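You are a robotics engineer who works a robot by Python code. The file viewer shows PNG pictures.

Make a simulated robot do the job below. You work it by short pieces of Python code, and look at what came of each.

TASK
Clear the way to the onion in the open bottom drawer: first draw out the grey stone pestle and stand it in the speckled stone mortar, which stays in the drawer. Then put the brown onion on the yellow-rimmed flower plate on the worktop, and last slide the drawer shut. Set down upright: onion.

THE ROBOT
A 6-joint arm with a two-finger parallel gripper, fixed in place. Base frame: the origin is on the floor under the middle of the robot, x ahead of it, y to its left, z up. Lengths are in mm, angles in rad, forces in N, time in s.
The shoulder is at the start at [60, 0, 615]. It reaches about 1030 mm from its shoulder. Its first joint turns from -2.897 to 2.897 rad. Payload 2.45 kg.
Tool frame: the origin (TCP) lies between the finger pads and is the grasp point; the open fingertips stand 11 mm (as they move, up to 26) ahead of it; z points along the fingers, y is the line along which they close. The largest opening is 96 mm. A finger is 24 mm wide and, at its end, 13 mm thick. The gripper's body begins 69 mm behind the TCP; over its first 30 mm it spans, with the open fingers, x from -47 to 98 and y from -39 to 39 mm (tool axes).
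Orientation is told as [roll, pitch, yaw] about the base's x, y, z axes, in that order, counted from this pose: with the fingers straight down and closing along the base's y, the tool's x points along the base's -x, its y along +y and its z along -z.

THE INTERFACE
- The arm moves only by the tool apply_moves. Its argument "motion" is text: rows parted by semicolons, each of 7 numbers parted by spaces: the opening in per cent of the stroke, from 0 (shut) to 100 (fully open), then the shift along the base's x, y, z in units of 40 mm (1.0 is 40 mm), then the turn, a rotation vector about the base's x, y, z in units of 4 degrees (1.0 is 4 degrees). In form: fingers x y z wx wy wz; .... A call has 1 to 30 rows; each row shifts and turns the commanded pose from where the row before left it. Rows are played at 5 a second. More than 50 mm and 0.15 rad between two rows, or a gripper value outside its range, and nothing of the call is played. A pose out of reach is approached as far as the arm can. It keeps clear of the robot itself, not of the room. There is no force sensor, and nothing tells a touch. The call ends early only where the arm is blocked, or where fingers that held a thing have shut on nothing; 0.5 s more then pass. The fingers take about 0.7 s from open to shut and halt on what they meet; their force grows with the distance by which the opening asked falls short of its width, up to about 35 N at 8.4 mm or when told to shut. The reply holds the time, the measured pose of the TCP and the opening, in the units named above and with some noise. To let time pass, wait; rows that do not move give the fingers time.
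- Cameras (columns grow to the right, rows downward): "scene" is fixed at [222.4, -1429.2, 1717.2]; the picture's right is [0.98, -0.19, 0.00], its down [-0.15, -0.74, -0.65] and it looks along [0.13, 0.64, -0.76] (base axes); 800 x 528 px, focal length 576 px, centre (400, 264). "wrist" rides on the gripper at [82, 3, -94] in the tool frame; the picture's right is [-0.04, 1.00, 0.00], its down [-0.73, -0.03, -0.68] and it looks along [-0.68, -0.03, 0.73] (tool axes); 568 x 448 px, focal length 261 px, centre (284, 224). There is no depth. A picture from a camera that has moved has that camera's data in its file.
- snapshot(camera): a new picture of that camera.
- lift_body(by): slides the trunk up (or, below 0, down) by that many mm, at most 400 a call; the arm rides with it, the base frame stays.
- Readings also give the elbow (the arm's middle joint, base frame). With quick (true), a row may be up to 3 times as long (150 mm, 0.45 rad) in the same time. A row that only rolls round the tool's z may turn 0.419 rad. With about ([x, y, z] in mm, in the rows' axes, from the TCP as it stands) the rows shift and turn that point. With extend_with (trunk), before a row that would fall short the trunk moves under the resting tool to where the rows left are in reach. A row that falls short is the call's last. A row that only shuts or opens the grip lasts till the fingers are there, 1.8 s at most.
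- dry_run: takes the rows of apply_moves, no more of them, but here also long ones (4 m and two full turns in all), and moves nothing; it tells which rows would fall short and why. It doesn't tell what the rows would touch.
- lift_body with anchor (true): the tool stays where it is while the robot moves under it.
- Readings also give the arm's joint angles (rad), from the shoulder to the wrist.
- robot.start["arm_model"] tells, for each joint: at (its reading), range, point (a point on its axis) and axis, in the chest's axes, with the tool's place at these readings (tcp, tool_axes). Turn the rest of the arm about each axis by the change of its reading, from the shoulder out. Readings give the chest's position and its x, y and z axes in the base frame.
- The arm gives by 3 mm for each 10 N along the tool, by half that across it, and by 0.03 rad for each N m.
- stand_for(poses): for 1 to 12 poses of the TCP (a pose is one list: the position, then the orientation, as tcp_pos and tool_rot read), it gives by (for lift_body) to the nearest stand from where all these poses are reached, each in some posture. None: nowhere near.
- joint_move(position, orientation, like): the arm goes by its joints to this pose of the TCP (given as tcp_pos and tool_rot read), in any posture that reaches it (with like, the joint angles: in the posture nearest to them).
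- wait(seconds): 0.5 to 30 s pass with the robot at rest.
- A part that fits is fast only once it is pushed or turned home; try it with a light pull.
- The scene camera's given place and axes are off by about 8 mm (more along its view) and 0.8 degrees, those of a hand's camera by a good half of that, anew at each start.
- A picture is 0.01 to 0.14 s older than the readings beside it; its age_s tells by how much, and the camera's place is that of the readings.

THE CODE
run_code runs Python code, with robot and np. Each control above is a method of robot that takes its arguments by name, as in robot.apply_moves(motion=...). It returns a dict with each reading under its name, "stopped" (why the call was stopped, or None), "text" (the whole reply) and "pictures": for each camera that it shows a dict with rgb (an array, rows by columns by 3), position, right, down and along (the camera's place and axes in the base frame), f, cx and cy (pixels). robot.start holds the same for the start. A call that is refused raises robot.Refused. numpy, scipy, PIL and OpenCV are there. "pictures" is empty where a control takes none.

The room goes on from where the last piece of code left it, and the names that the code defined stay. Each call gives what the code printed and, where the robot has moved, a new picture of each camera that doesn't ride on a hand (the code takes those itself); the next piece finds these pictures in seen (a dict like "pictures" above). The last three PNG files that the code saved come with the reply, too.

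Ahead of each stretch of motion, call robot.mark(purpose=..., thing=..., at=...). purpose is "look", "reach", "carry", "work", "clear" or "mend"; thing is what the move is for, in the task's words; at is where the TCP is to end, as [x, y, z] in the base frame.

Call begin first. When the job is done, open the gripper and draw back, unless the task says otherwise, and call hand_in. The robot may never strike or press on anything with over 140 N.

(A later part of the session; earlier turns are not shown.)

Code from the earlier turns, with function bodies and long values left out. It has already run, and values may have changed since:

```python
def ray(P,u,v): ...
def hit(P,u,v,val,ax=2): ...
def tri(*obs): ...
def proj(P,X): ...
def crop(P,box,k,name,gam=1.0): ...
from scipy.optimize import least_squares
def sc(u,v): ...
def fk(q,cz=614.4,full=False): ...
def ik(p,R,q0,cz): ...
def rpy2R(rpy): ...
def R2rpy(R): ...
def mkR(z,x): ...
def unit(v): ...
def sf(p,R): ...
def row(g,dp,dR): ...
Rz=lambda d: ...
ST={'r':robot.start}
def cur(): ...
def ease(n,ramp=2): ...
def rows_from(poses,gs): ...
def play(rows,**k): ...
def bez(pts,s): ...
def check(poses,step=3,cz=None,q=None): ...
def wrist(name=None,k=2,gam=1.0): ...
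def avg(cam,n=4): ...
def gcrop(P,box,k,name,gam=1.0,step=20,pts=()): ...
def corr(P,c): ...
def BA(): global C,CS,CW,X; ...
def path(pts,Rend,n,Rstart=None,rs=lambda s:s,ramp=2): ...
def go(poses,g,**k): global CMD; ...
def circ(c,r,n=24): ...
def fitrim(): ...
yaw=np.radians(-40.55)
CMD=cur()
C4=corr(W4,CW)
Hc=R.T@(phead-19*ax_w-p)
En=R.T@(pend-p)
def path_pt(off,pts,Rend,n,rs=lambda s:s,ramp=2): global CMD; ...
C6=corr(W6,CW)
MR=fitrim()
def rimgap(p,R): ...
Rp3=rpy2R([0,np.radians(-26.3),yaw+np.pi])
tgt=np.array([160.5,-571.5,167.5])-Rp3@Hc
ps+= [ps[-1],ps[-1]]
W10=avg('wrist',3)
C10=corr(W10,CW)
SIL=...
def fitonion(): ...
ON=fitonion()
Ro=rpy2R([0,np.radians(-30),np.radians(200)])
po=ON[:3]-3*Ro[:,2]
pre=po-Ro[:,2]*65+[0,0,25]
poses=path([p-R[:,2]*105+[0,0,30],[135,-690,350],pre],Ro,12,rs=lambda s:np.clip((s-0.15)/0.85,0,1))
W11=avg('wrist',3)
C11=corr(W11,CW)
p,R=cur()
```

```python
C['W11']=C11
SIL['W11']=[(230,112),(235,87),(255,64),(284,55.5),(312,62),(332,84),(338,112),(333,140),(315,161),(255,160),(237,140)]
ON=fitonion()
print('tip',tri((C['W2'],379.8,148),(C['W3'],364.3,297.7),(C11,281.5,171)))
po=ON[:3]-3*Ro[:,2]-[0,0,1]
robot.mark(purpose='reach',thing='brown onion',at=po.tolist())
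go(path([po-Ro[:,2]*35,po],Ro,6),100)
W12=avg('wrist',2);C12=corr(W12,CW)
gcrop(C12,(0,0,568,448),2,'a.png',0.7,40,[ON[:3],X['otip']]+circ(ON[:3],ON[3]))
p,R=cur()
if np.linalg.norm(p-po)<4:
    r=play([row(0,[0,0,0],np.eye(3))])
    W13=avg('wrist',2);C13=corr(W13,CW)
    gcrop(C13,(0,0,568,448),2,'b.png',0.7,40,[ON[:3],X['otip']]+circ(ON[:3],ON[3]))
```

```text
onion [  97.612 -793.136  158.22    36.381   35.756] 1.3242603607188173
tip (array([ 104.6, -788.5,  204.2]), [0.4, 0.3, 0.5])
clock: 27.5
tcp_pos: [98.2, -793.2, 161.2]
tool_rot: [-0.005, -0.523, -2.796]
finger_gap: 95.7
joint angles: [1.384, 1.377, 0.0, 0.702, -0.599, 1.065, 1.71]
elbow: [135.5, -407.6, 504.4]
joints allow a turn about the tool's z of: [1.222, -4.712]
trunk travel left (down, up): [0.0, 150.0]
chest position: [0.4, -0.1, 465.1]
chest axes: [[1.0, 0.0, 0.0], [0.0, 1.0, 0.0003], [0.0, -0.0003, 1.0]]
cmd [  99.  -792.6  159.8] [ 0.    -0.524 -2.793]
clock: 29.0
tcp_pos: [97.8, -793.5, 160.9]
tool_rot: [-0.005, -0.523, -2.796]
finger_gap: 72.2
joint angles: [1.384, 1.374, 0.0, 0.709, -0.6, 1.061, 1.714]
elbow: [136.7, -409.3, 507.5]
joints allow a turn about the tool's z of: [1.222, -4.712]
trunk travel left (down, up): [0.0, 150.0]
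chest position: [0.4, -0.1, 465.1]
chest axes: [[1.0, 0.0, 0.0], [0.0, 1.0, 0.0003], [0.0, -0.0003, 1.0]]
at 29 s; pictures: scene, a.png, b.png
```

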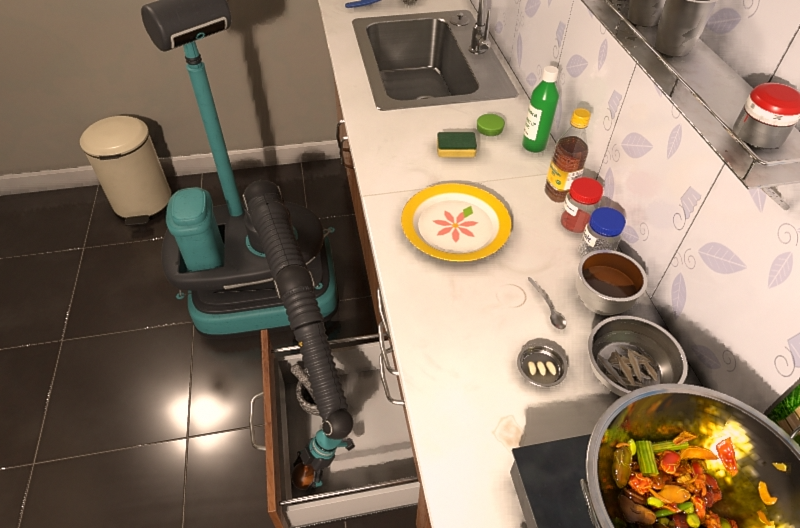

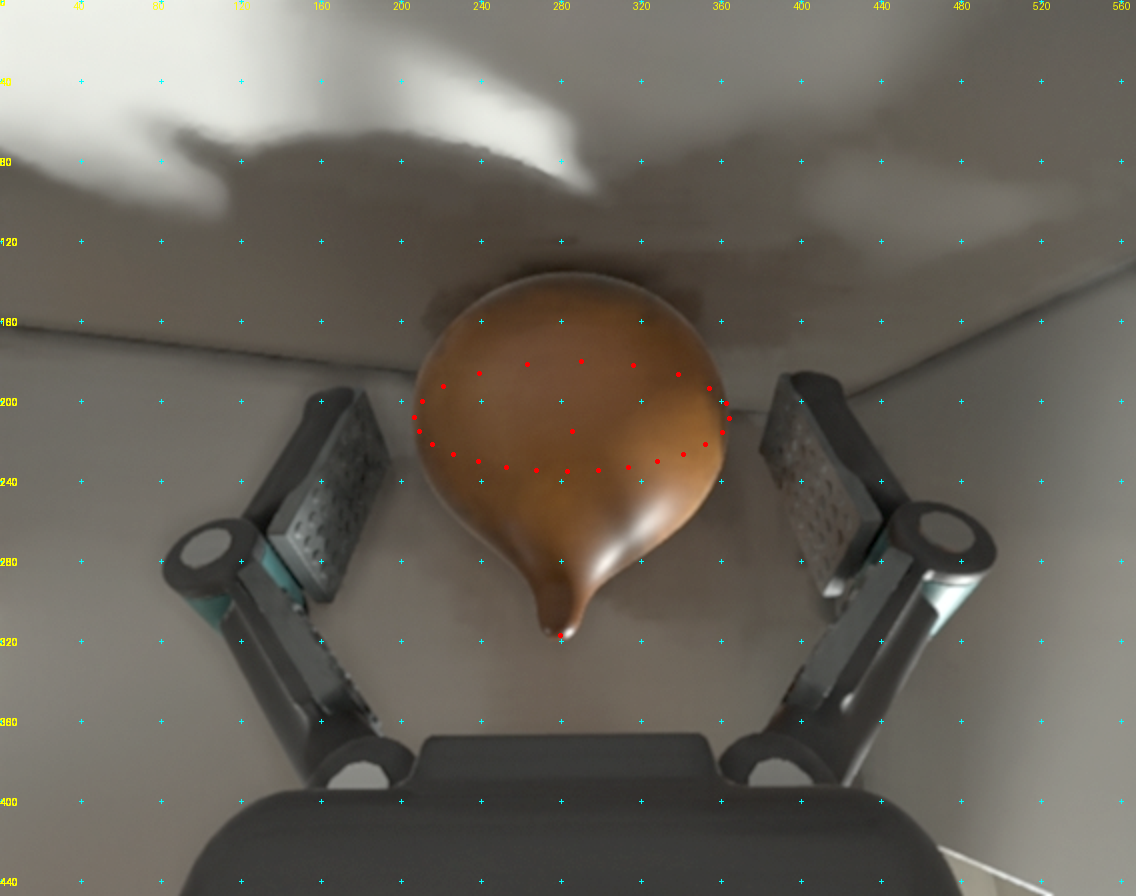

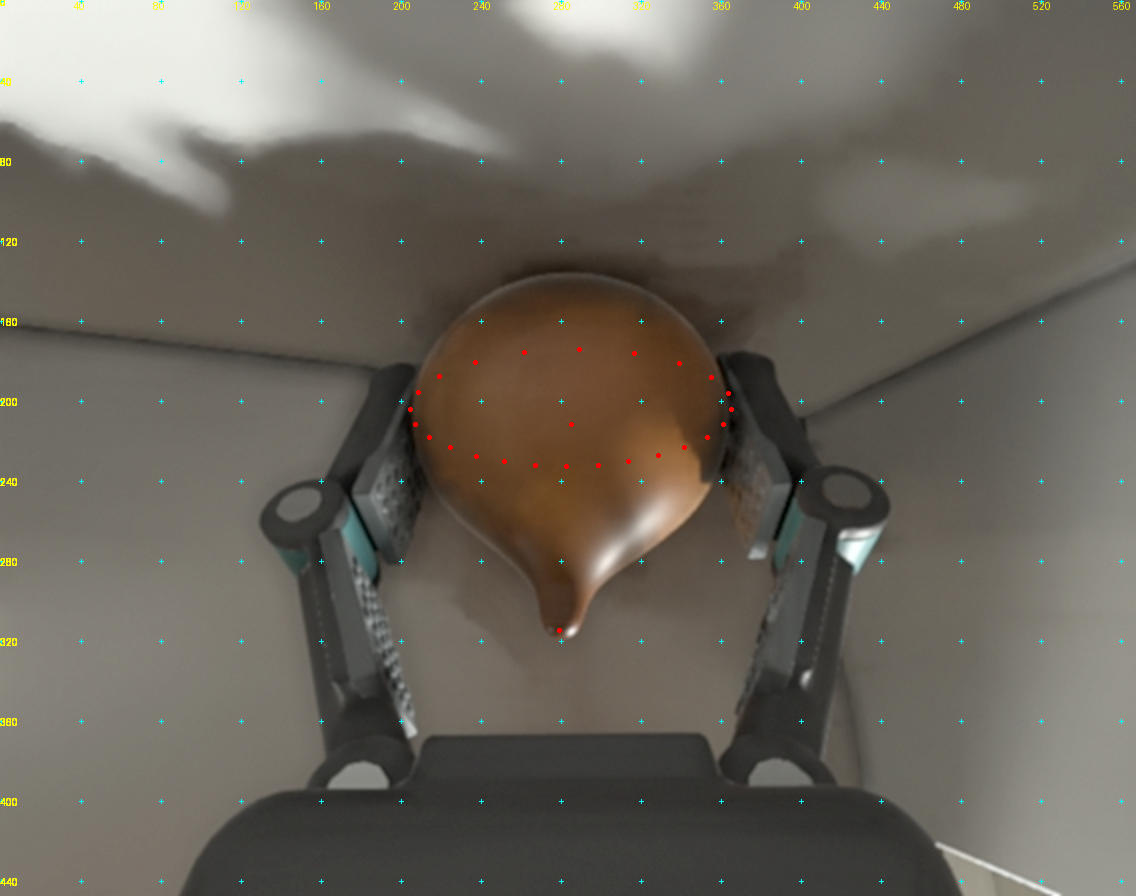

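```python
p,R=cur();pgo,Rgo=p,R
Oc=R.T@(ON[:3]-p)
PL=X['flower'].copy()
robot.mark(purpose='carry',thing='brown onion',at=[516,-575,862])
r=robot.lift_body(by=150);ST['r']=r;print(r['text'])
CMD=(CMD[0]+[0,0,150],CMD[1])
W14=wrist('a.png',2,0.7)
Rpl=rpy2R([0,np.radians(-30),np.radians(308)])
poses=path([[115,-760,620],[60,-560,1040],[300,-520,950],[492,-548,905]],Rpl,26,ramp=3,rs=lambda s:min(1,s*1.08))
check(poses,1)
print(robot.dry_run(motion=';'.join(rows_from(poses,0)+[row(0,np.array([516,-575,860])-poses[-1][0],np.eye(3))]))['text'])
```

```text
clock: 31.3
tcp_pos: [99.2, -792.5, 311.1]
tool_rot: [-0.005, -0.521, -2.795]
finger_gap: 72.2
joint angles: [1.384, 1.382, 0.0, 0.7, -0.599, 1.061, 1.712]
elbow: [137.6, -409.5, 654.6]
trunk travel left (down, up): [-150.0, 0.0]
chest position: [-0.7, 0.9, 618.3]
chest axes: [[1.0, 0.0, 0.0], [0.0, 1.0, 0.0004], [0.0, -0.0004, 1.0]]
0 tcp [  99. -793.  310.] q [ 1.38  1.38  0.    0.72 -0.61  1.04  1.72] e 0.0 elb [ 161. -533.  633.] wr [ 203. -755.  502.] cam [ 211. -755.  350.]
1 tcp [ 100. -791.  320.] q [ 1.38  1.34  0.    0.77 -0.61  1.02  1.71] e 0.0 elb [ 161. -531.  646.] wr [ 203. -751.  512.] cam [ 211. -751.  361.]
2 tcp [ 100. -789.  341.] q [ 1.38  1.28  0.    0.85 -0.62  0.99  1.69] e 0.0 elb [ 160. -526.  670.] wr [ 202. -744.  533.] cam [ 210. -744.  381.]
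3 tcp [ 101. -784.  372.] q [ 1.38  1.19  0.    0.95 -0.63  0.94  1.64] e 0.0 elb [ 158. -517.  705.] wr [ 200. -733.  564.] cam [ 207. -732.  412.]
4 tcp [ 102. -776.  413.] q [ 1.38  1.08  0.    1.07 -0.64  0.89  1.57] e 0.0 elb [ 155. -501.  747.] wr [ 195. -716.  605.] cam [ 203. -715.  453.]
5 tcp [ 103. -767.  454.] q [ 1.39  0.97  0.    1.17 -0.63  0.85  1.49] e 0.0 elb [ 150. -483.  787.] wr [ 190. -699.  646.] cam [ 198. -697.  494.]
6 tcp [ 103. -757.  494.] q [ 1.39  0.88  0.    1.25 -0.62  0.82  1.39] e 0.0 elb [ 145. -463.  824.] wr [ 185. -682.  686.] cam [ 192. -679.  535.]
7 tcp [ 104. -746.  535.] q [ 1.39  0.78  0.    1.31 -0.59  0.8   1.28] e 0.0 elb [ 139. -441.  858.] wr [ 179. -664.  727.] cam [ 186. -660.  575.]
8 tcp [ 106. -734.  575.] q [ 1.4   0.7   0.    1.37 -0.54  0.78  1.15] e 0.0 elb [ 133. -418.  890.] wr [ 173. -645.  766.] cam [ 179. -641.  615.]
9 tcp [ 108. -720.  614.] q [ 1.4   0.61  0.    1.41 -0.49  0.78  1.02] e 0.0 elb [ 127. -394.  919.] wr [ 166. -626.  806.] cam [ 173. -622.  655.]
10 tcp [ 111. -707.  654.] q [ 1.41  0.53  0.    1.43 -0.43  0.79  0.88] e 0.0 elb [ 121. -370.  946.] wr [ 161. -608.  845.] cam [ 167. -603.  694.]
11 tcp [ 115. -692.  692.] q [ 1.41  0.46  0.    1.45 -0.36  0.81  0.74] e 0.0 elb [ 116. -346.  971.] wr [ 156. -589.  884.] cam [ 161. -583.  733.]
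12 tcp [ 120. -676.  731.] q [ 1.41  0.39  0.    1.45 -0.3   0.84  0.6 ] e 0.0 elb [ 112. -322.  993.] wr [ 152. -570.  923.] cam [ 157. -564.  771.]
13 tcp [ 128. -660.  768.] q [ 1.41  0.33  0.    1.44 -0.23  0.89  0.47] e 0.0 elb [ 109. -299. 1013.] wr [ 151. -551.  960.] cam [ 155. -545.  809.]
14 tcp [ 139. -642.  805.] q [ 1.4   0.28  0.    1.42 -0.18  0.94  0.35] e 0.0 elb [ 108. -277. 1031.] wr [ 152. -532.  997.] cam [ 155. -525.  845.]
15 tcp [ 153. -624.  840.] q [ 1.39  0.24  0.    1.39 -0.13  1.    0.25] e 0.0 elb [ 108. -257. 1046.] wr [ 156. -513. 1032.] cam [ 159. -506.  880.]
16 tcp [ 172. -606.  872.] q [ 1.36  0.2   0.    1.35 -0.08  1.07  0.17] e 0.0 elb [ 111. -240. 1060.] wr [ 166. -495. 1064.] cam [ 168. -488.  912.]
17 tcp [ 198. -588.  900.] q [ 1.32  0.18  0.    1.31 -0.05  1.13  0.11] e 0.0 elb [ 117. -226. 1071.] wr [ 181. -478. 1092.] cam [ 183. -470.  940.]
18 tcp [ 230. -571.  921.] q [ 1.27  0.17  0.    1.27 -0.03  1.18  0.07] e 0.0 elb [ 127. -216. 1078.] wr [ 204. -463. 1113.] cam [ 205. -456.  961.]
19 tcp [ 267. -558.  933.] q [ 1.21  0.18  0.    1.23 -0.02  1.22  0.04] e 0.0 elb [ 140. -212. 1081.] wr [ 232. -453. 1125.] cam [ 232. -445.  973.]
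20 tcp [ 308. -548.  937.] q [ 1.14  0.2   0.    1.19 -0.01  1.23  0.01] e 0.0 elb [ 157. -213. 1081.] wr [ 263. -447. 1129.] cam [ 263. -439.  977.]
21 tcp [ 349. -543.  935.] q [ 1.08  0.23  0.    1.14  0.01  1.24 -0.02] e 0.0 elb [ 176. -219. 1077.] wr [ 296. -446. 1127.] cam [ 295. -438.  975.]
22 tcp [ 390. -541.  928.] q [ 1.03  0.28  0.    1.09  0.03  1.24 -0.06] e 0.0 elb [ 197. -229. 1070.] wr [ 329. -449. 1120.] cam [ 327. -441.  969.]
23 tcp [ 431. -542.  920.] q [ 0.98  0.34  0.    1.03  0.04  1.25 -0.08] e 0.0 elb [ 221. -242. 1060.] wr [ 363. -455. 1112.] cam [ 361. -447.  960.]
24 tcp [ 462. -544.  912.] q [ 0.94  0.4   0.    0.97  0.02  1.25 -0.03] e 0.0 elb [ 243. -250. 1051.] wr [ 394. -457. 1104.] cam [ 391. -449.  953.]
25 tcp [ 482. -547.  907.] q [ 0.91  0.44  0.    0.91  0.    1.26 -0.01] e 0.0 elb [ 258. -257. 1043.] wr [ 414. -459. 1099.] cam [ 412. -452.  948.]
26 tcp [ 492. -548.  905.] q [ 0.9   0.46  0.    0.89 -0.    1.27  0.01] e 0.0 elb [ 266. -261. 1039.] wr [ 424. -461. 1097.] cam [ 422. -453.  945.]
every row is in reach
at 31 s; pictures: scene, a.png
```

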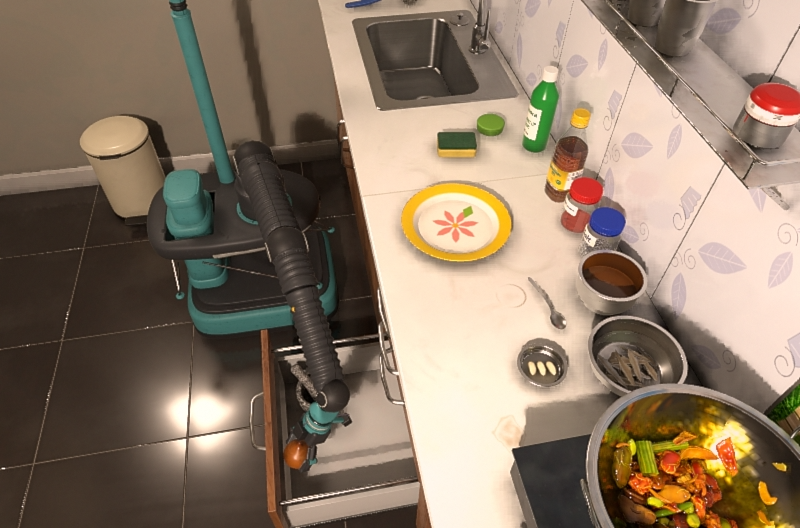

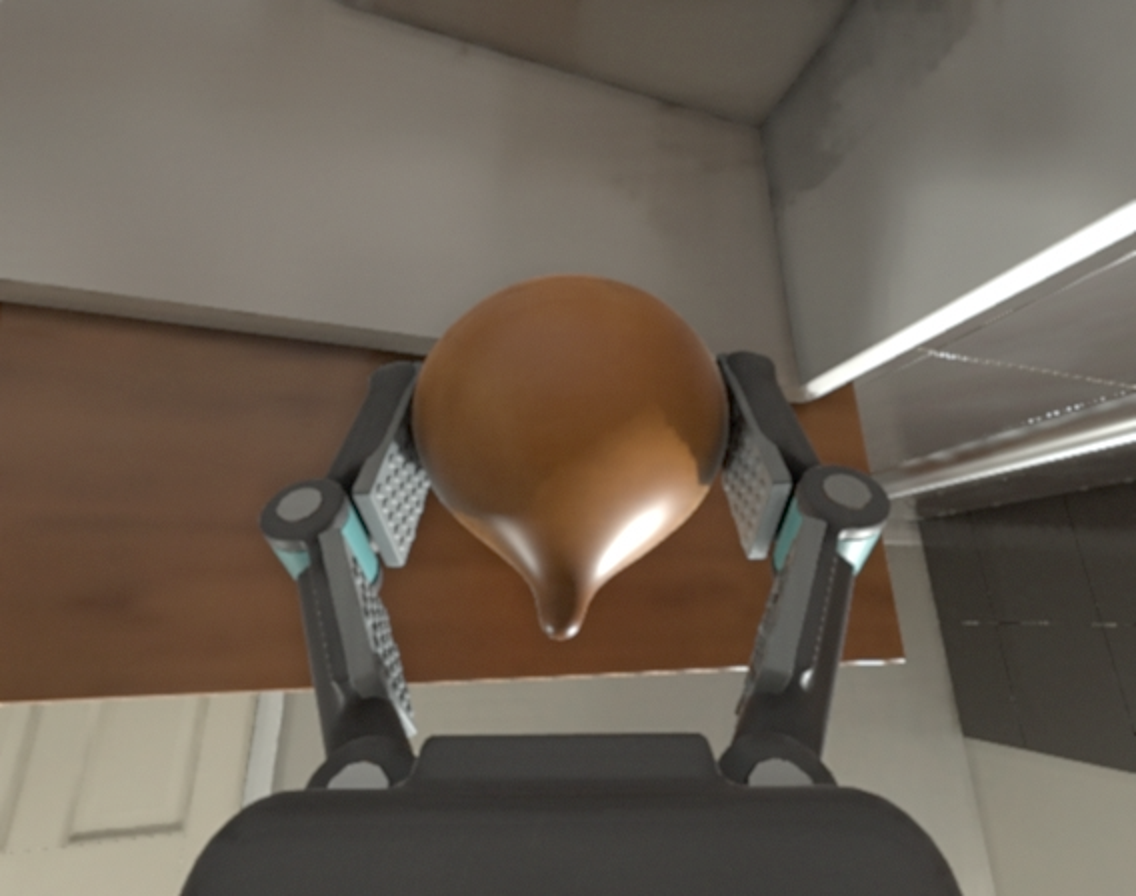

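```python
go(poses,0)
W15=avg('wrist',4);C15=corr(W15,CW)
gcrop(C15,(0,0,568,448),2,'a.png',1,40,[PL])
gcrop(C15,(180,50,400,200),5,'b.png',1.3,10,[PL])
gcrop(C['S'],(425,200,485,250),16,'c.png',1.3,5,[PL])
```

```text
clock: 37.0
tcp_pos: [491.9, -548.6, 907.3]
tool_rot: [-0.001, -0.521, -0.911]
finger_gap: 72.2
joint angles: [0.901, 0.468, 0.0, 0.869, -0.007, 1.285, 0.01]
elbow: [197.7, -173.6, 970.7]
joints allow a turn about the tool's z of: [2.967, -2.967]
trunk travel left (down, up): [-150.0, 0.0]
chest position: [-0.7, 1.0, 618.3]
chest axes: [[1.0, 0.0, 0.0], [0.0, 1.0, 0.0002], [0.0, -0.0002, 1.0]]
cmd [ 492. -548.  905.] [-0.    -0.524 -0.908]
at 37 s; pictures: scene, a.png, b.png, c.png
```

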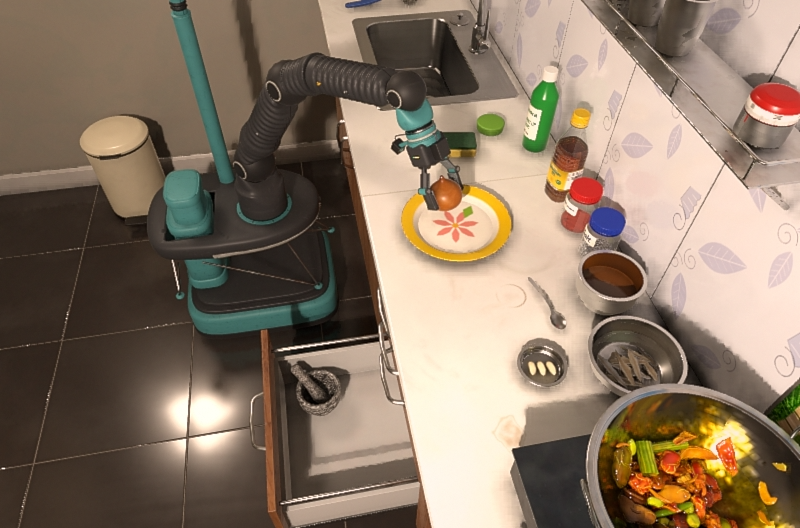

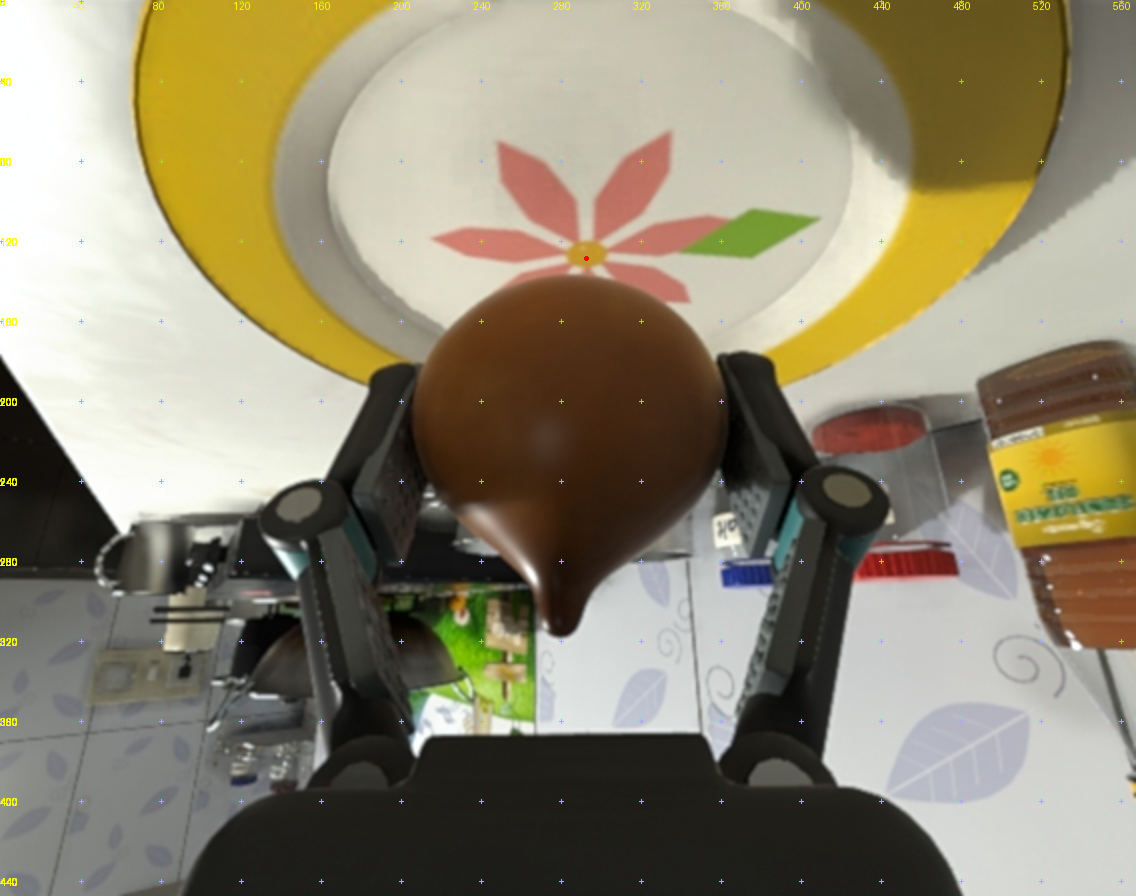

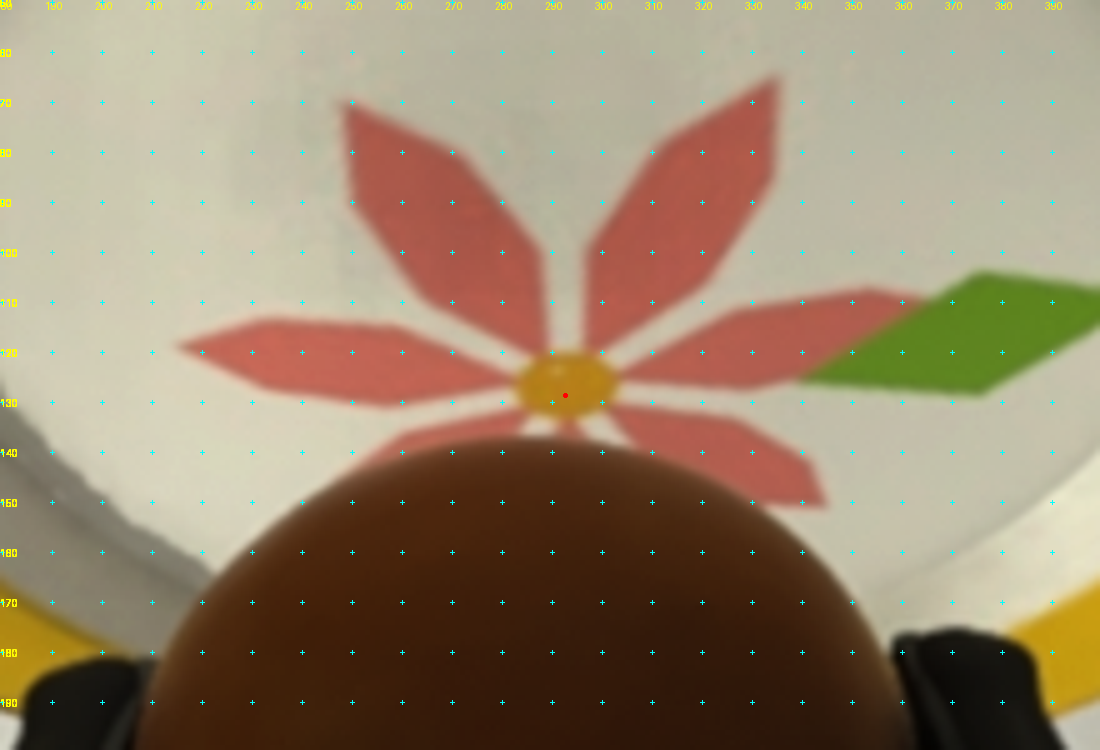

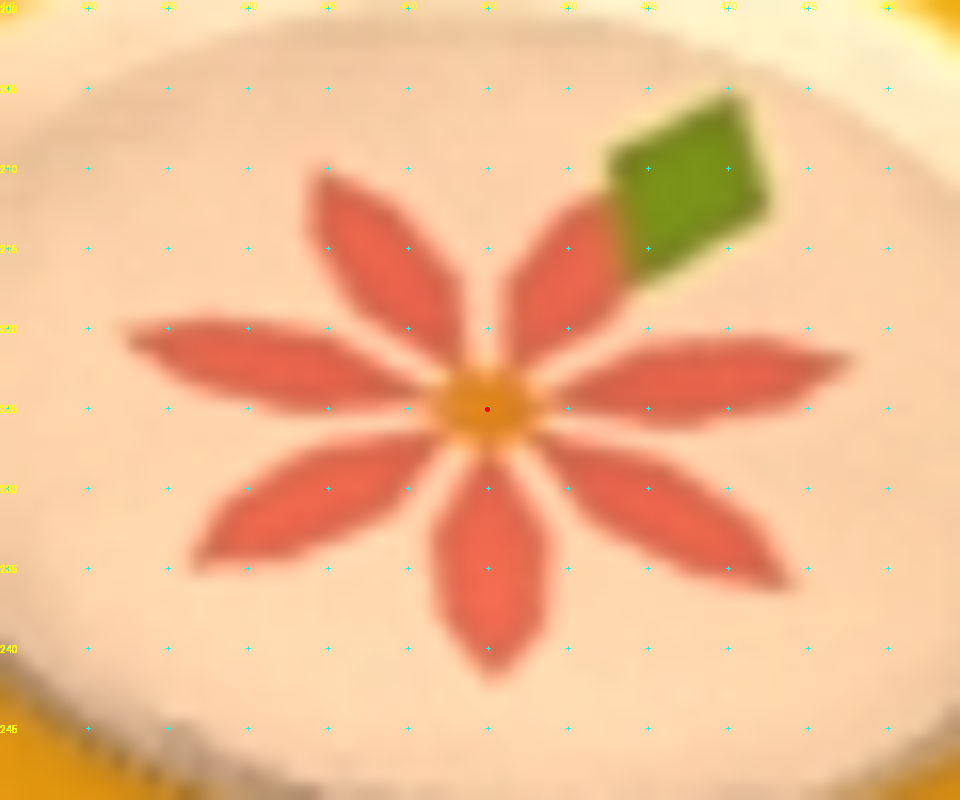

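```python
S15=seen['scene']
for w,s_ in [((292.7,126.5),(455,225)),((248,69),(432,220.4)),((335.5,64),(444.5,209.8)),((214.5,119),(436.5,235)),((345,151),(477.8,221.8)),((410,109),(470.5,205.3))]:
    print(tri((C15,*w),(C['S'],*s_)))
print(tri((C15,292.7,126.5),(C['W1'],76.5,368)))
PL=tri((C15,292.7,126.5),(C['W1'],76.5,368),(C['S'],455,225))[0];print(PL)
p,R=cur()
gcrop(corr(S15,CS),(400,150,500,250),9,'b.png',0.8,10,[p+R@Oc,PL])
tgt=np.array([PL[0],PL[1],PL[2]+34.5-1.5])
print(tgt)
robot.mark(purpose='carry',thing='brown onion',at=tgt.tolist())
ps=path([tgt+[0,0,30],tgt+[0,0,2]],Rpl,6);ps.append((tgt,Rpl))
go(ps,0)
W16=avg('wrist',4);C16=corr(W16,CW)
gcrop(C16,(150,80,470,340),4,'a.png',1,10,[PL])
```

```text
(array([ 516.2, -574. ,  826.3]), [0.4, 0.4])
(array([ 469.7, -550.9,  826. ]), [0.6, 0.6])
(array([ 505. , -522.9,  826.1]), [0.3, 0.3])
(array([ 469.2, -596.5,  826.4]), [0.6, 0.6])
(array([ 567.9, -573.7,  826.9]), [0.3, 0.3])
(array([ 566.7, -518.8,  826.4]), [0.2, 0.2])
(array([ 514.6, -573.2,  827.5]), [0.4, 0.4])
[ 516.  -574.3  826.7]
[ 516.  -574.3  859.7]
clock: 38.8
tcp_pos: [516.2, -574.7, 860.7]
tool_rot: [-0.004, -0.521, -0.909]
finger_gap: 72.2
joint angles: [0.897, 0.548, 0.0, 0.859, -0.009, 1.213, 0.014]
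elbow: [218.4, -195.1, 952.2]
joints allow a turn about the tool's z of: [2.967, -2.967]
trunk travel left (down, up): [-150.0, 0.0]
chest position: [-0.6, 1.0, 618.3]
chest axes: [[1.0, 0.0, -0.0002], [0.0, 1.0, 0.0003], [0.0002, -0.0003, 1.0]]
cmd [ 516.  -574.3  859.7] [ 0.    -0.524 -0.908]
at 39 s; pictures: scene, b.png, a.png
```

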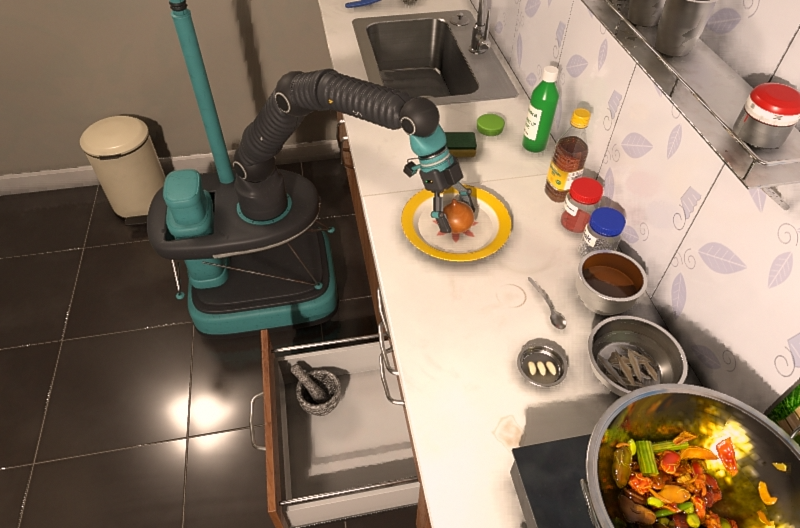

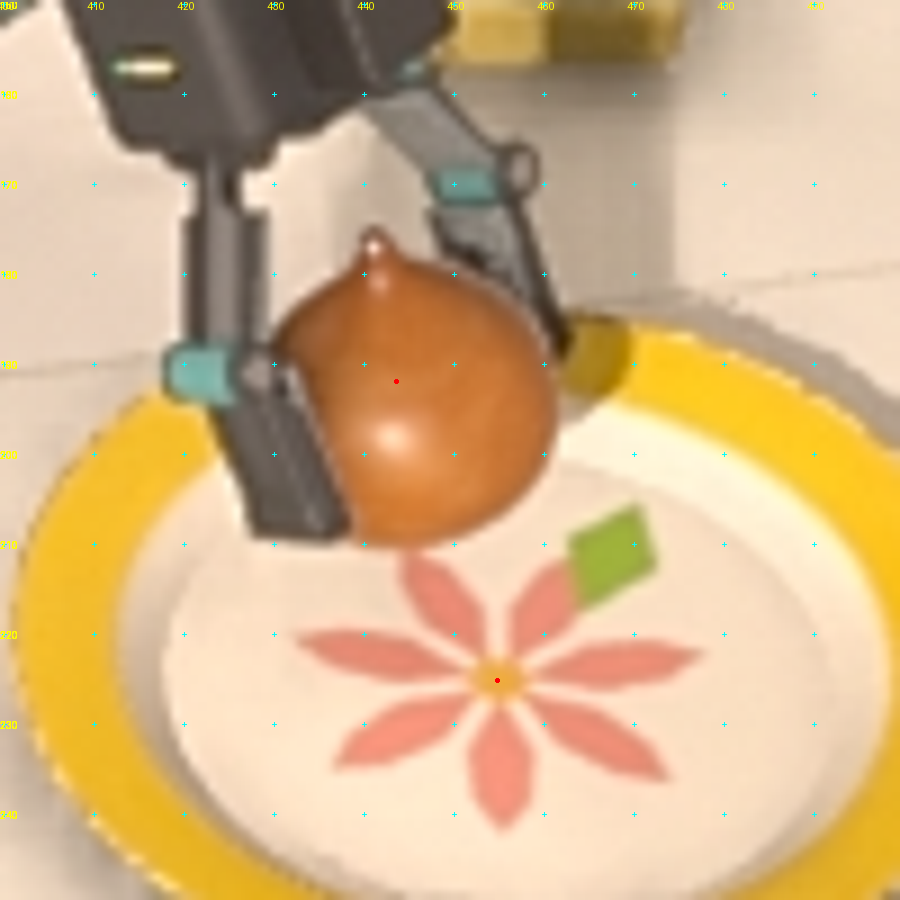

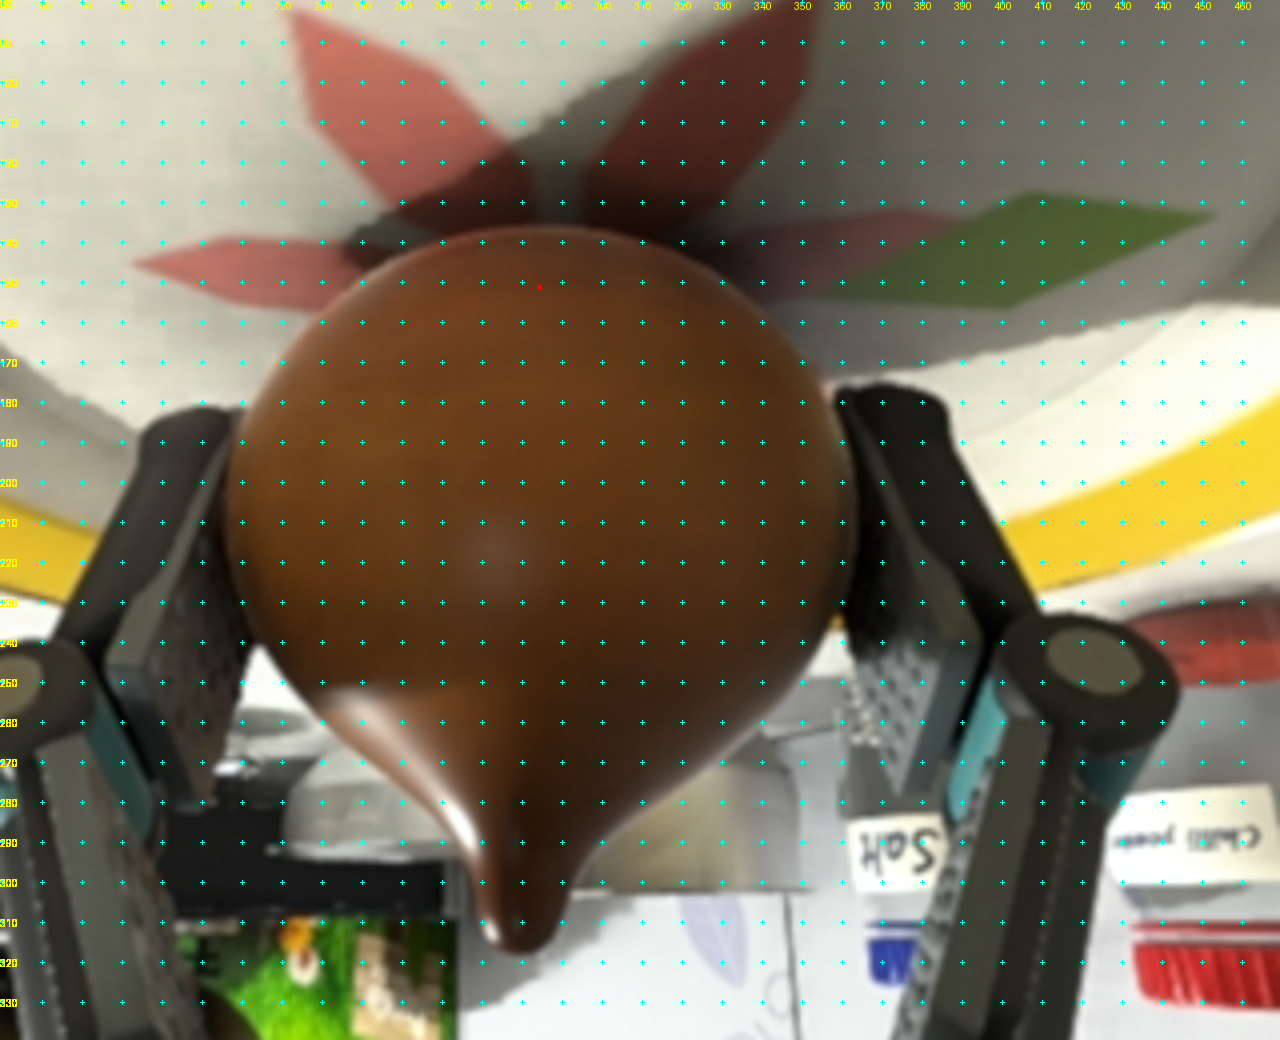

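```python
for w,s_ in [((221.5,81),(248,69)),((182,145),(214.5,119)),((454,133),(410,109))]:
    print(tri((C16,*w),(C15,*s_)))
t2=tgt-[0,0,1.5]
go([CMD,(t2,Rpl),(t2,Rpl)],0)
robot.mark(purpose='clear',thing='brown onion',at=t2.tolist())
go([CMD,CMD],100)
W17=avg('wrist',3);C17=corr(W17,CW)
gcrop(C17,(150,80,470,340),4,'a.png',1,10,[PL])
```

```text
(array([ 476.5, -564. ,  811.6]), [1.8, 1.8])
(array([ 472.3, -603.8,  821.4]), [1.6, 1.6])
(array([ 553.6, -513.2,  837.4]), [0.3, 0.3])
clock: 39.3
tcp_pos: [515.5, -574.0, 861.3]
tool_rot: [0.001, -0.523, -0.911]
finger_gap: 72.2
joint angles: [0.899, 0.545, 0.0, 0.867, -0.007, 1.208, 0.014]
elbow: [217.7, -194.4, 953.2]
joints allow a turn about the tool's z of: [2.967, -2.967]
trunk travel left (down, up): [-150.0, 0.0]
chest position: [-0.7, 1.1, 618.4]
chest axes: [[1.0, 0.0001, 0.0001], [-0.0001, 1.0, 0.0], [-0.0001, 0.0, 1.0]]
cmd [ 516.  -574.3  858.2] [ 0.    -0.524 -0.908]
clock: 40.3
tcp_pos: [515.9, -574.7, 859.7]
tool_rot: [-0.002, -0.522, -0.909]
finger_gap: 95.6
joint angles: [0.897, 0.545, 0.0, 0.871, -0.009, 1.206, 0.014]
elbow: [217.7, -194.4, 953.2]
joints allow a turn about the tool's z of: [2.967, -2.967]
trunk travel left (down, up): [-150.0, 0.0]
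chest position: [-0.7, 1.1, 618.3]
chest axes: [[1.0, 0.0, -0.0001], [0.0, 1.0, 0.0002], [0.0001, -0.0002, 1.0]]
cmd [ 516.  -574.3  858.2] [ 0.    -0.524 -0.908]
at 40 s; pictures: scene, a.png
```

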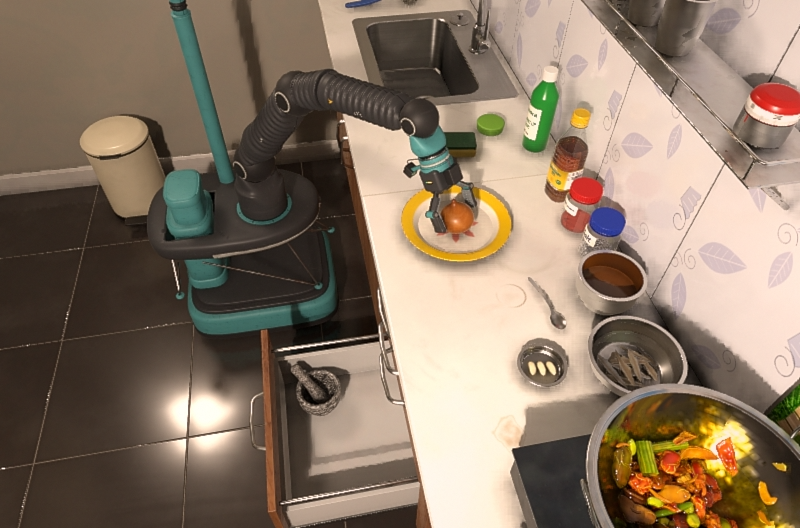

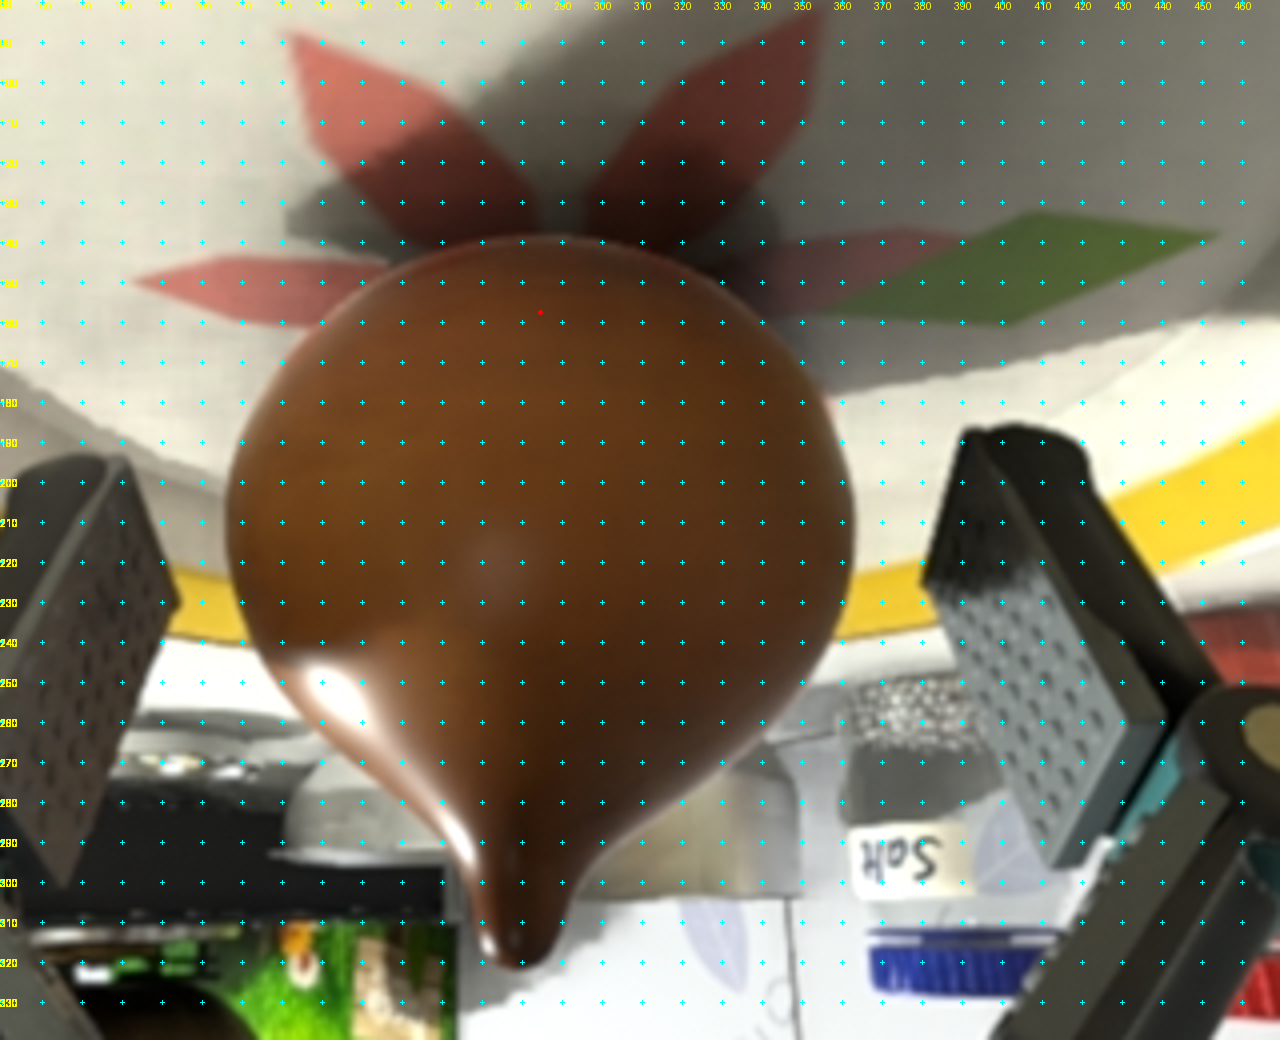

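```python
p,R=CMD
back=p-R[:,2]*85+[-15,10,0]
robot.mark(purpose='clear',thing='brown onion',at=back.tolist())
go(path([p-R[:,2]*65,back],R,4,ramp=1),100)
W18=wrist('a.png')
print('handle feet',hit(C['S'],263,392,26.5,0),hit(C['S'],265.5,448,26.5,0))
Rd=rpy2R([0,np.radians(-55),0])
pd0=np.array([-30,-560,315])
poses=path([[250,-480,1010],[10,-520,720],[-110,-560,400],pd0],Rd,24,ramp=3)
check(poses,1)
q=ST['r']['joint angles']
for pp,RR in poses: q,_=ik(pp,RR,q,618.3)
check([(pd0+[d,0,0],Rd) for d in np.linspace(0,380,6)],1,q=q)
print(robot.dry_run(motion=';'.join(rows_from(poses,0)+[row(0,[380,0,0],np.eye(3))]))['text'])
```

```text
clock: 41.6
tcp_pos: [474.1, -531.3, 932.4]
tool_rot: [-0.003, -0.522, -0.913]
finger_gap: 95.9
joint angles: [0.908, 0.414, 0.0, 0.883, -0.003, 1.323, 0.003]
elbow: [182.6, -161.0, 982.0]
joints allow a turn about the tool's z of: [2.967, -2.967]
trunk travel left (down, up): [-150.0, 0.0]
chest position: [-0.6, 1.1, 618.3]
chest axes: [[1.0, 0.0, -0.0001], [0.0, 1.0, 0.0002], [0.0001, -0.0002, 1.0]]
cmd [ 474.8 -530.8  931.8] [ 0.    -0.524 -0.908]
handle feet [  26.5   -651.512  385.335] [  26.5   -799.655  377.632]
0 tcp [ 475. -531.  932.] q [ 0.91  0.41  0.    0.89 -0.    1.31  0.  ] e 0.0 elb [ 252. -245. 1055.] wr [ 407. -443. 1124.] cam [ 405. -436.  972.]
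1 tcp [ 465. -529.  935.] q [ 0.92  0.38  0.    0.93  0.02  1.3  -0.02] e 0.0 elb [ 242. -240. 1059.] wr [ 395. -442. 1126.] cam [ 393. -434.  975.]
2 tcp [ 444. -524.  940.] q [ 0.96  0.33  0.    0.99  0.05  1.28 -0.08] e 0.0 elb [ 224. -231. 1067.] wr [ 370. -438. 1130.] cam [ 370. -432.  979.]
3 tcp [ 411. -519.  943.] q [ 1.01  0.26  0.    1.09  0.1   1.24 -0.17] e 0.0 elb [ 197. -218. 1076.] wr [ 332. -434. 1132.] cam [ 334. -428.  980.]
4 tcp [ 368. -514.  940.] q [ 1.1   0.18  0.    1.22  0.19  1.2  -0.31] e 0.0 elb [ 164. -201. 1081.] wr [ 281. -430. 1126.] cam [ 286. -426.  975.]
5 tcp [ 325. -510.  929.] q [ 1.19  0.11  0.    1.34  0.28  1.16 -0.47] e 0.0 elb [ 135. -188. 1082.] wr [ 232. -429. 1113.] cam [ 239. -426.  961.]
6 tcp [ 285. -509.  912.] q [ 1.29  0.06  0.    1.45  0.38  1.13 -0.64] e 0.0 elb [ 112. -179. 1078.] wr [ 185. -430. 1093.] cam [ 195. -428.  941.]
7 tcp [ 247. -509.  889.] q [ 1.39  0.04  0.    1.55  0.48  1.12 -0.82] e 0.0 elb [  92. -176. 1071.] wr [ 140. -432. 1068.] cam [ 153. -431.  916.]
8 tcp [ 212. -509.  863.] q [ 1.48  0.03  0.    1.63  0.57  1.11 -1.  ] e 0.0 elb [  75. -177. 1062.] wr [  98. -436. 1039.] cam [ 114. -436.  888.]
9 tcp [ 179. -511.  835.] q [ 1.57  0.04  0.    1.7   0.65  1.11 -1.18] e 0.0 elb [  59. -184. 1051.] wr [  58. -441. 1007.] cam [  77. -442.  857.]
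10 tcp [ 148. -513.  803.] q [ 1.66  0.07  0.    1.76  0.72  1.12 -1.36] e 0.0 elb [  43. -195. 1039.] wr [  21. -447.  973.] cam [  43. -448.  823.]
11 tcp [ 119. -516.  771.] q [ 1.73  0.11  0.    1.8   0.78  1.13 -1.52] e 0.0 elb [  26. -211. 1024.] wr [ -14. -454.  937.] cam [  11. -455.  787.]
12 tcp [  92. -520.  736.] q [ 1.8   0.16  0.    1.83  0.82  1.15 -1.68] e 0.0 elb [   7. -230. 1008.] wr [ -47. -461.  899.] cam [ -19. -463.  750.]
13 tcp [  66. -523.  700.] q [ 1.86  0.23  0.    1.85  0.85  1.16 -1.82] e 0.0 elb [ -14. -251.  988.] wr [ -77. -470.  860.] cam [ -47. -471.  712.]
14 tcp [  43. -527.  663.] q [ 1.9   0.31  0.    1.85  0.87  1.17 -1.96] e 0.0 elb [ -35. -274.  966.] wr [-106. -478.  820.] cam [ -72. -480.  672.]
15 tcp [  21. -531.  625.] q [ 1.95  0.4   0.    1.84  0.89  1.19 -2.08] e 0.0 elb [ -57. -297.  941.] wr [-132. -487.  778.] cam [ -96. -489.  631.]
16 tcp [   2. -535.  586.] q [ 1.98  0.49  0.    1.82  0.89  1.2  -2.19] e 0.0 elb [ -80. -320.  912.] wr [-157. -497.  736.] cam [-117. -498.  589.]
17 tcp [ -16. -540.  546.] q [ 2.01  0.59  0.    1.79  0.89  1.21 -2.29] e 0.0 elb [-102. -343.  881.] wr [-178. -506.  692.] cam [-136. -508.  546.]
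18 tcp [ -30. -544.  505.] q [ 2.03  0.69  0.    1.74  0.89  1.22 -2.37] e 0.0 elb [-122. -364.  846.] wr [-198. -517.  648.] cam [-152. -517.  503.]
19 tcp [ -42. -549.  463.] q [ 2.05  0.8   0.    1.68  0.88  1.23 -2.45] e 0.0 elb [-139. -384.  808.] wr [-213. -527.  602.] cam [-165. -527.  458.]
20 tcp [ -50. -553.  419.] q [ 2.06  0.9   0.    1.62  0.88  1.24 -2.51] e 0.0 elb [-153. -403.  768.] wr [-225. -537.  555.] cam [-174. -536.  412.]
21 tcp [ -52. -557.  376.] q [ 2.06  1.01  0.    1.55  0.87  1.25 -2.57] e 0.0 elb [-162. -420.  726.] wr [-229. -547.  508.] cam [-176. -546.  366.]
22 tcp [ -46. -559.  343.] q [ 2.05  1.08  0.    1.5   0.88  1.25 -2.61] e 0.0 elb [-162. -431.  695.] wr [-226. -554.  473.] cam [-170. -552.  332.]
23 tcp [ -37. -560.  324.] q [ 2.03  1.13  0.    1.48  0.88  1.25 -2.63] e 0.0 elb [-158. -439.  676.] wr [-218. -558.  452.] cam [-161. -556.  311.]
24 tcp [ -30. -560.  315.] q [ 2.02  1.14  0.    1.47  0.89  1.25 -2.65] e 0.0 elb [-154. -442.  668.] wr [-212. -560.  442.] cam [-154. -557.  302.]
0 tcp [ -30. -560.  315.] q [ 2.02  1.14  0.    1.47  0.89  1.25 -2.65] e 0.0 elb [-154. -442.  668.] wr [-212. -560.  442.] cam [-154. -557.  302.]
1 tcp [  46. -560.  315.] q [ 1.91  1.1   0.    1.59  1.    1.16 -2.68] e 0.0 elb [ -98. -452.  677.] wr [-136. -560.  442.] cam [ -78. -557.  302.]
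2 tcp [ 122. -560.  315.] q [ 1.78  1.08  0.    1.66  1.13  1.09 -2.7 ] e 0.0 elb [ -38. -460.  682.] wr [ -60. -560.  442.] cam [  -2. -557.  302.]
3 tcp [ 198. -560.  315.] q [ 1.65  1.07  0.    1.7   1.25  1.04 -2.7 ] e 0.0 elb [  24. -464.  685.] wr [  16. -560.  442.] cam [  74. -557.  302.]
4 tcp [ 274. -560.  315.] q [ 1.51  1.07  0.    1.7   1.37  0.99 -2.69] e 0.0 elb [  87. -465.  685.] wr [  92. -560.  442.] cam [ 150. -557.  302.]
5 tcp [ 350. -560.  315.] q [ 1.38  1.08  0.    1.67  1.47  0.94 -2.65] e 0.0 elb [ 149. -461.  683.] wr [ 168. -560.  442.] cam [ 226. -557.  302.]
every row is in reach
at 42 s; pictures: scene, a.png
```

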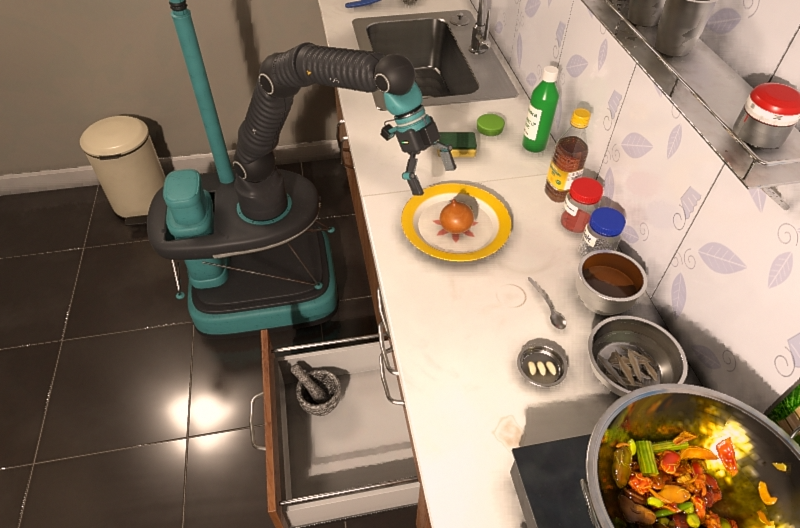

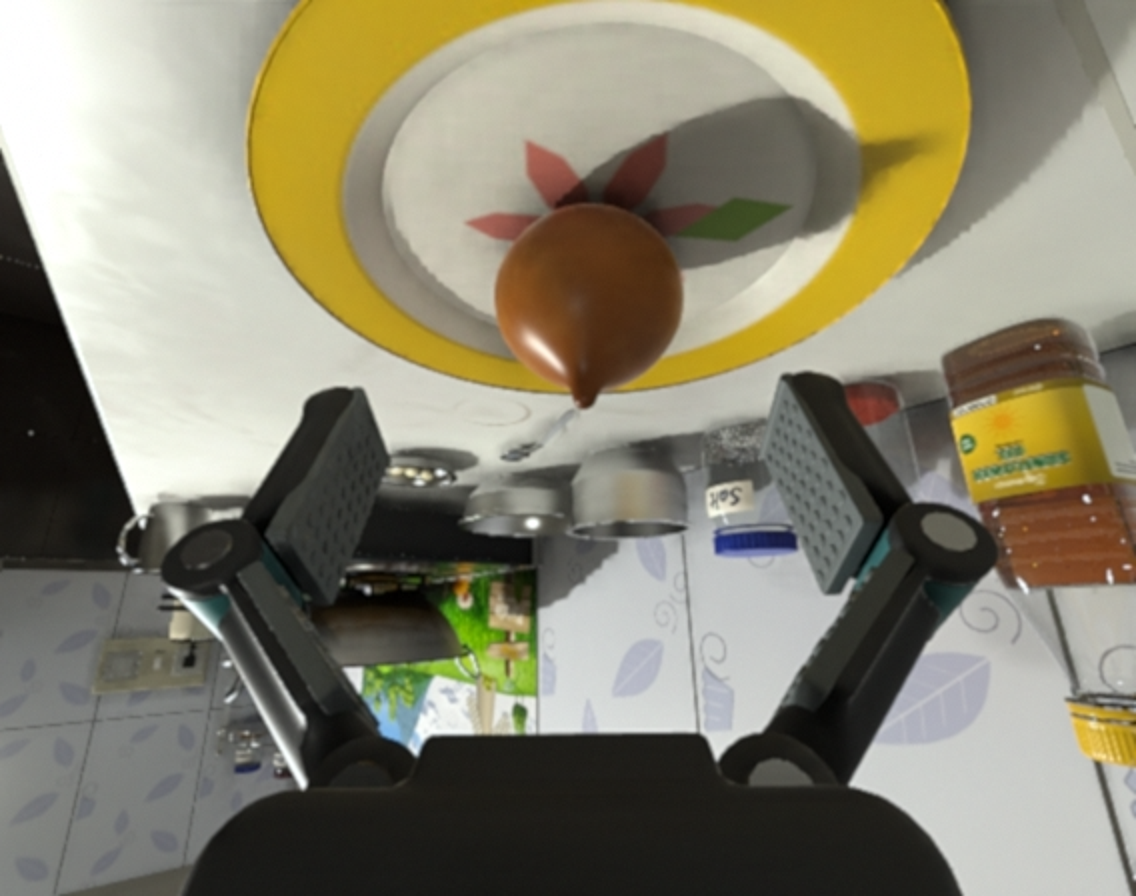

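```python
robot.mark(purpose='reach',thing='bottom drawer',at=[-2,-560,315])
go(poses,[100]*3+[0]*21)
W19=avg('wrist',3);C19=corr(W19,CW);p,R=cur()
gcrop(C19,(0,0,568,448),2,'a.png',0.8,40,[[26.5,y,368] for y in range(-900,-450,30)]+[X['h3f'],X['h3n'],X['h2f'],p+R@[-12,0,26],p+R@[12,0,26]])
```

```text
clock: 46.7
tcp_pos: [-30.7, -560.3, 316.3]
tool_rot: [-0.003, -0.96, -0.007]
finger_gap: 0.0
joint angles: [2.023, 1.136, 0.0, 1.48, 0.897, 1.244, -2.646]
elbow: [-112.6, -354.2, 755.9]
joints allow a turn about the tool's z of: [5.585, -0.349]
trunk travel left (down, up): [-150.0, 0.0]
chest position: [-0.8, 1.0, 618.3]
chest axes: [[1.0, 0.0, 0.0001], [0.0, 1.0, 0.0003], [-0.0001, -0.0003, 1.0]]
cmd [ -30. -560.  315.] [ 0.   -0.96  0.  ]
at 47 s; pictures: scene, a.png
```

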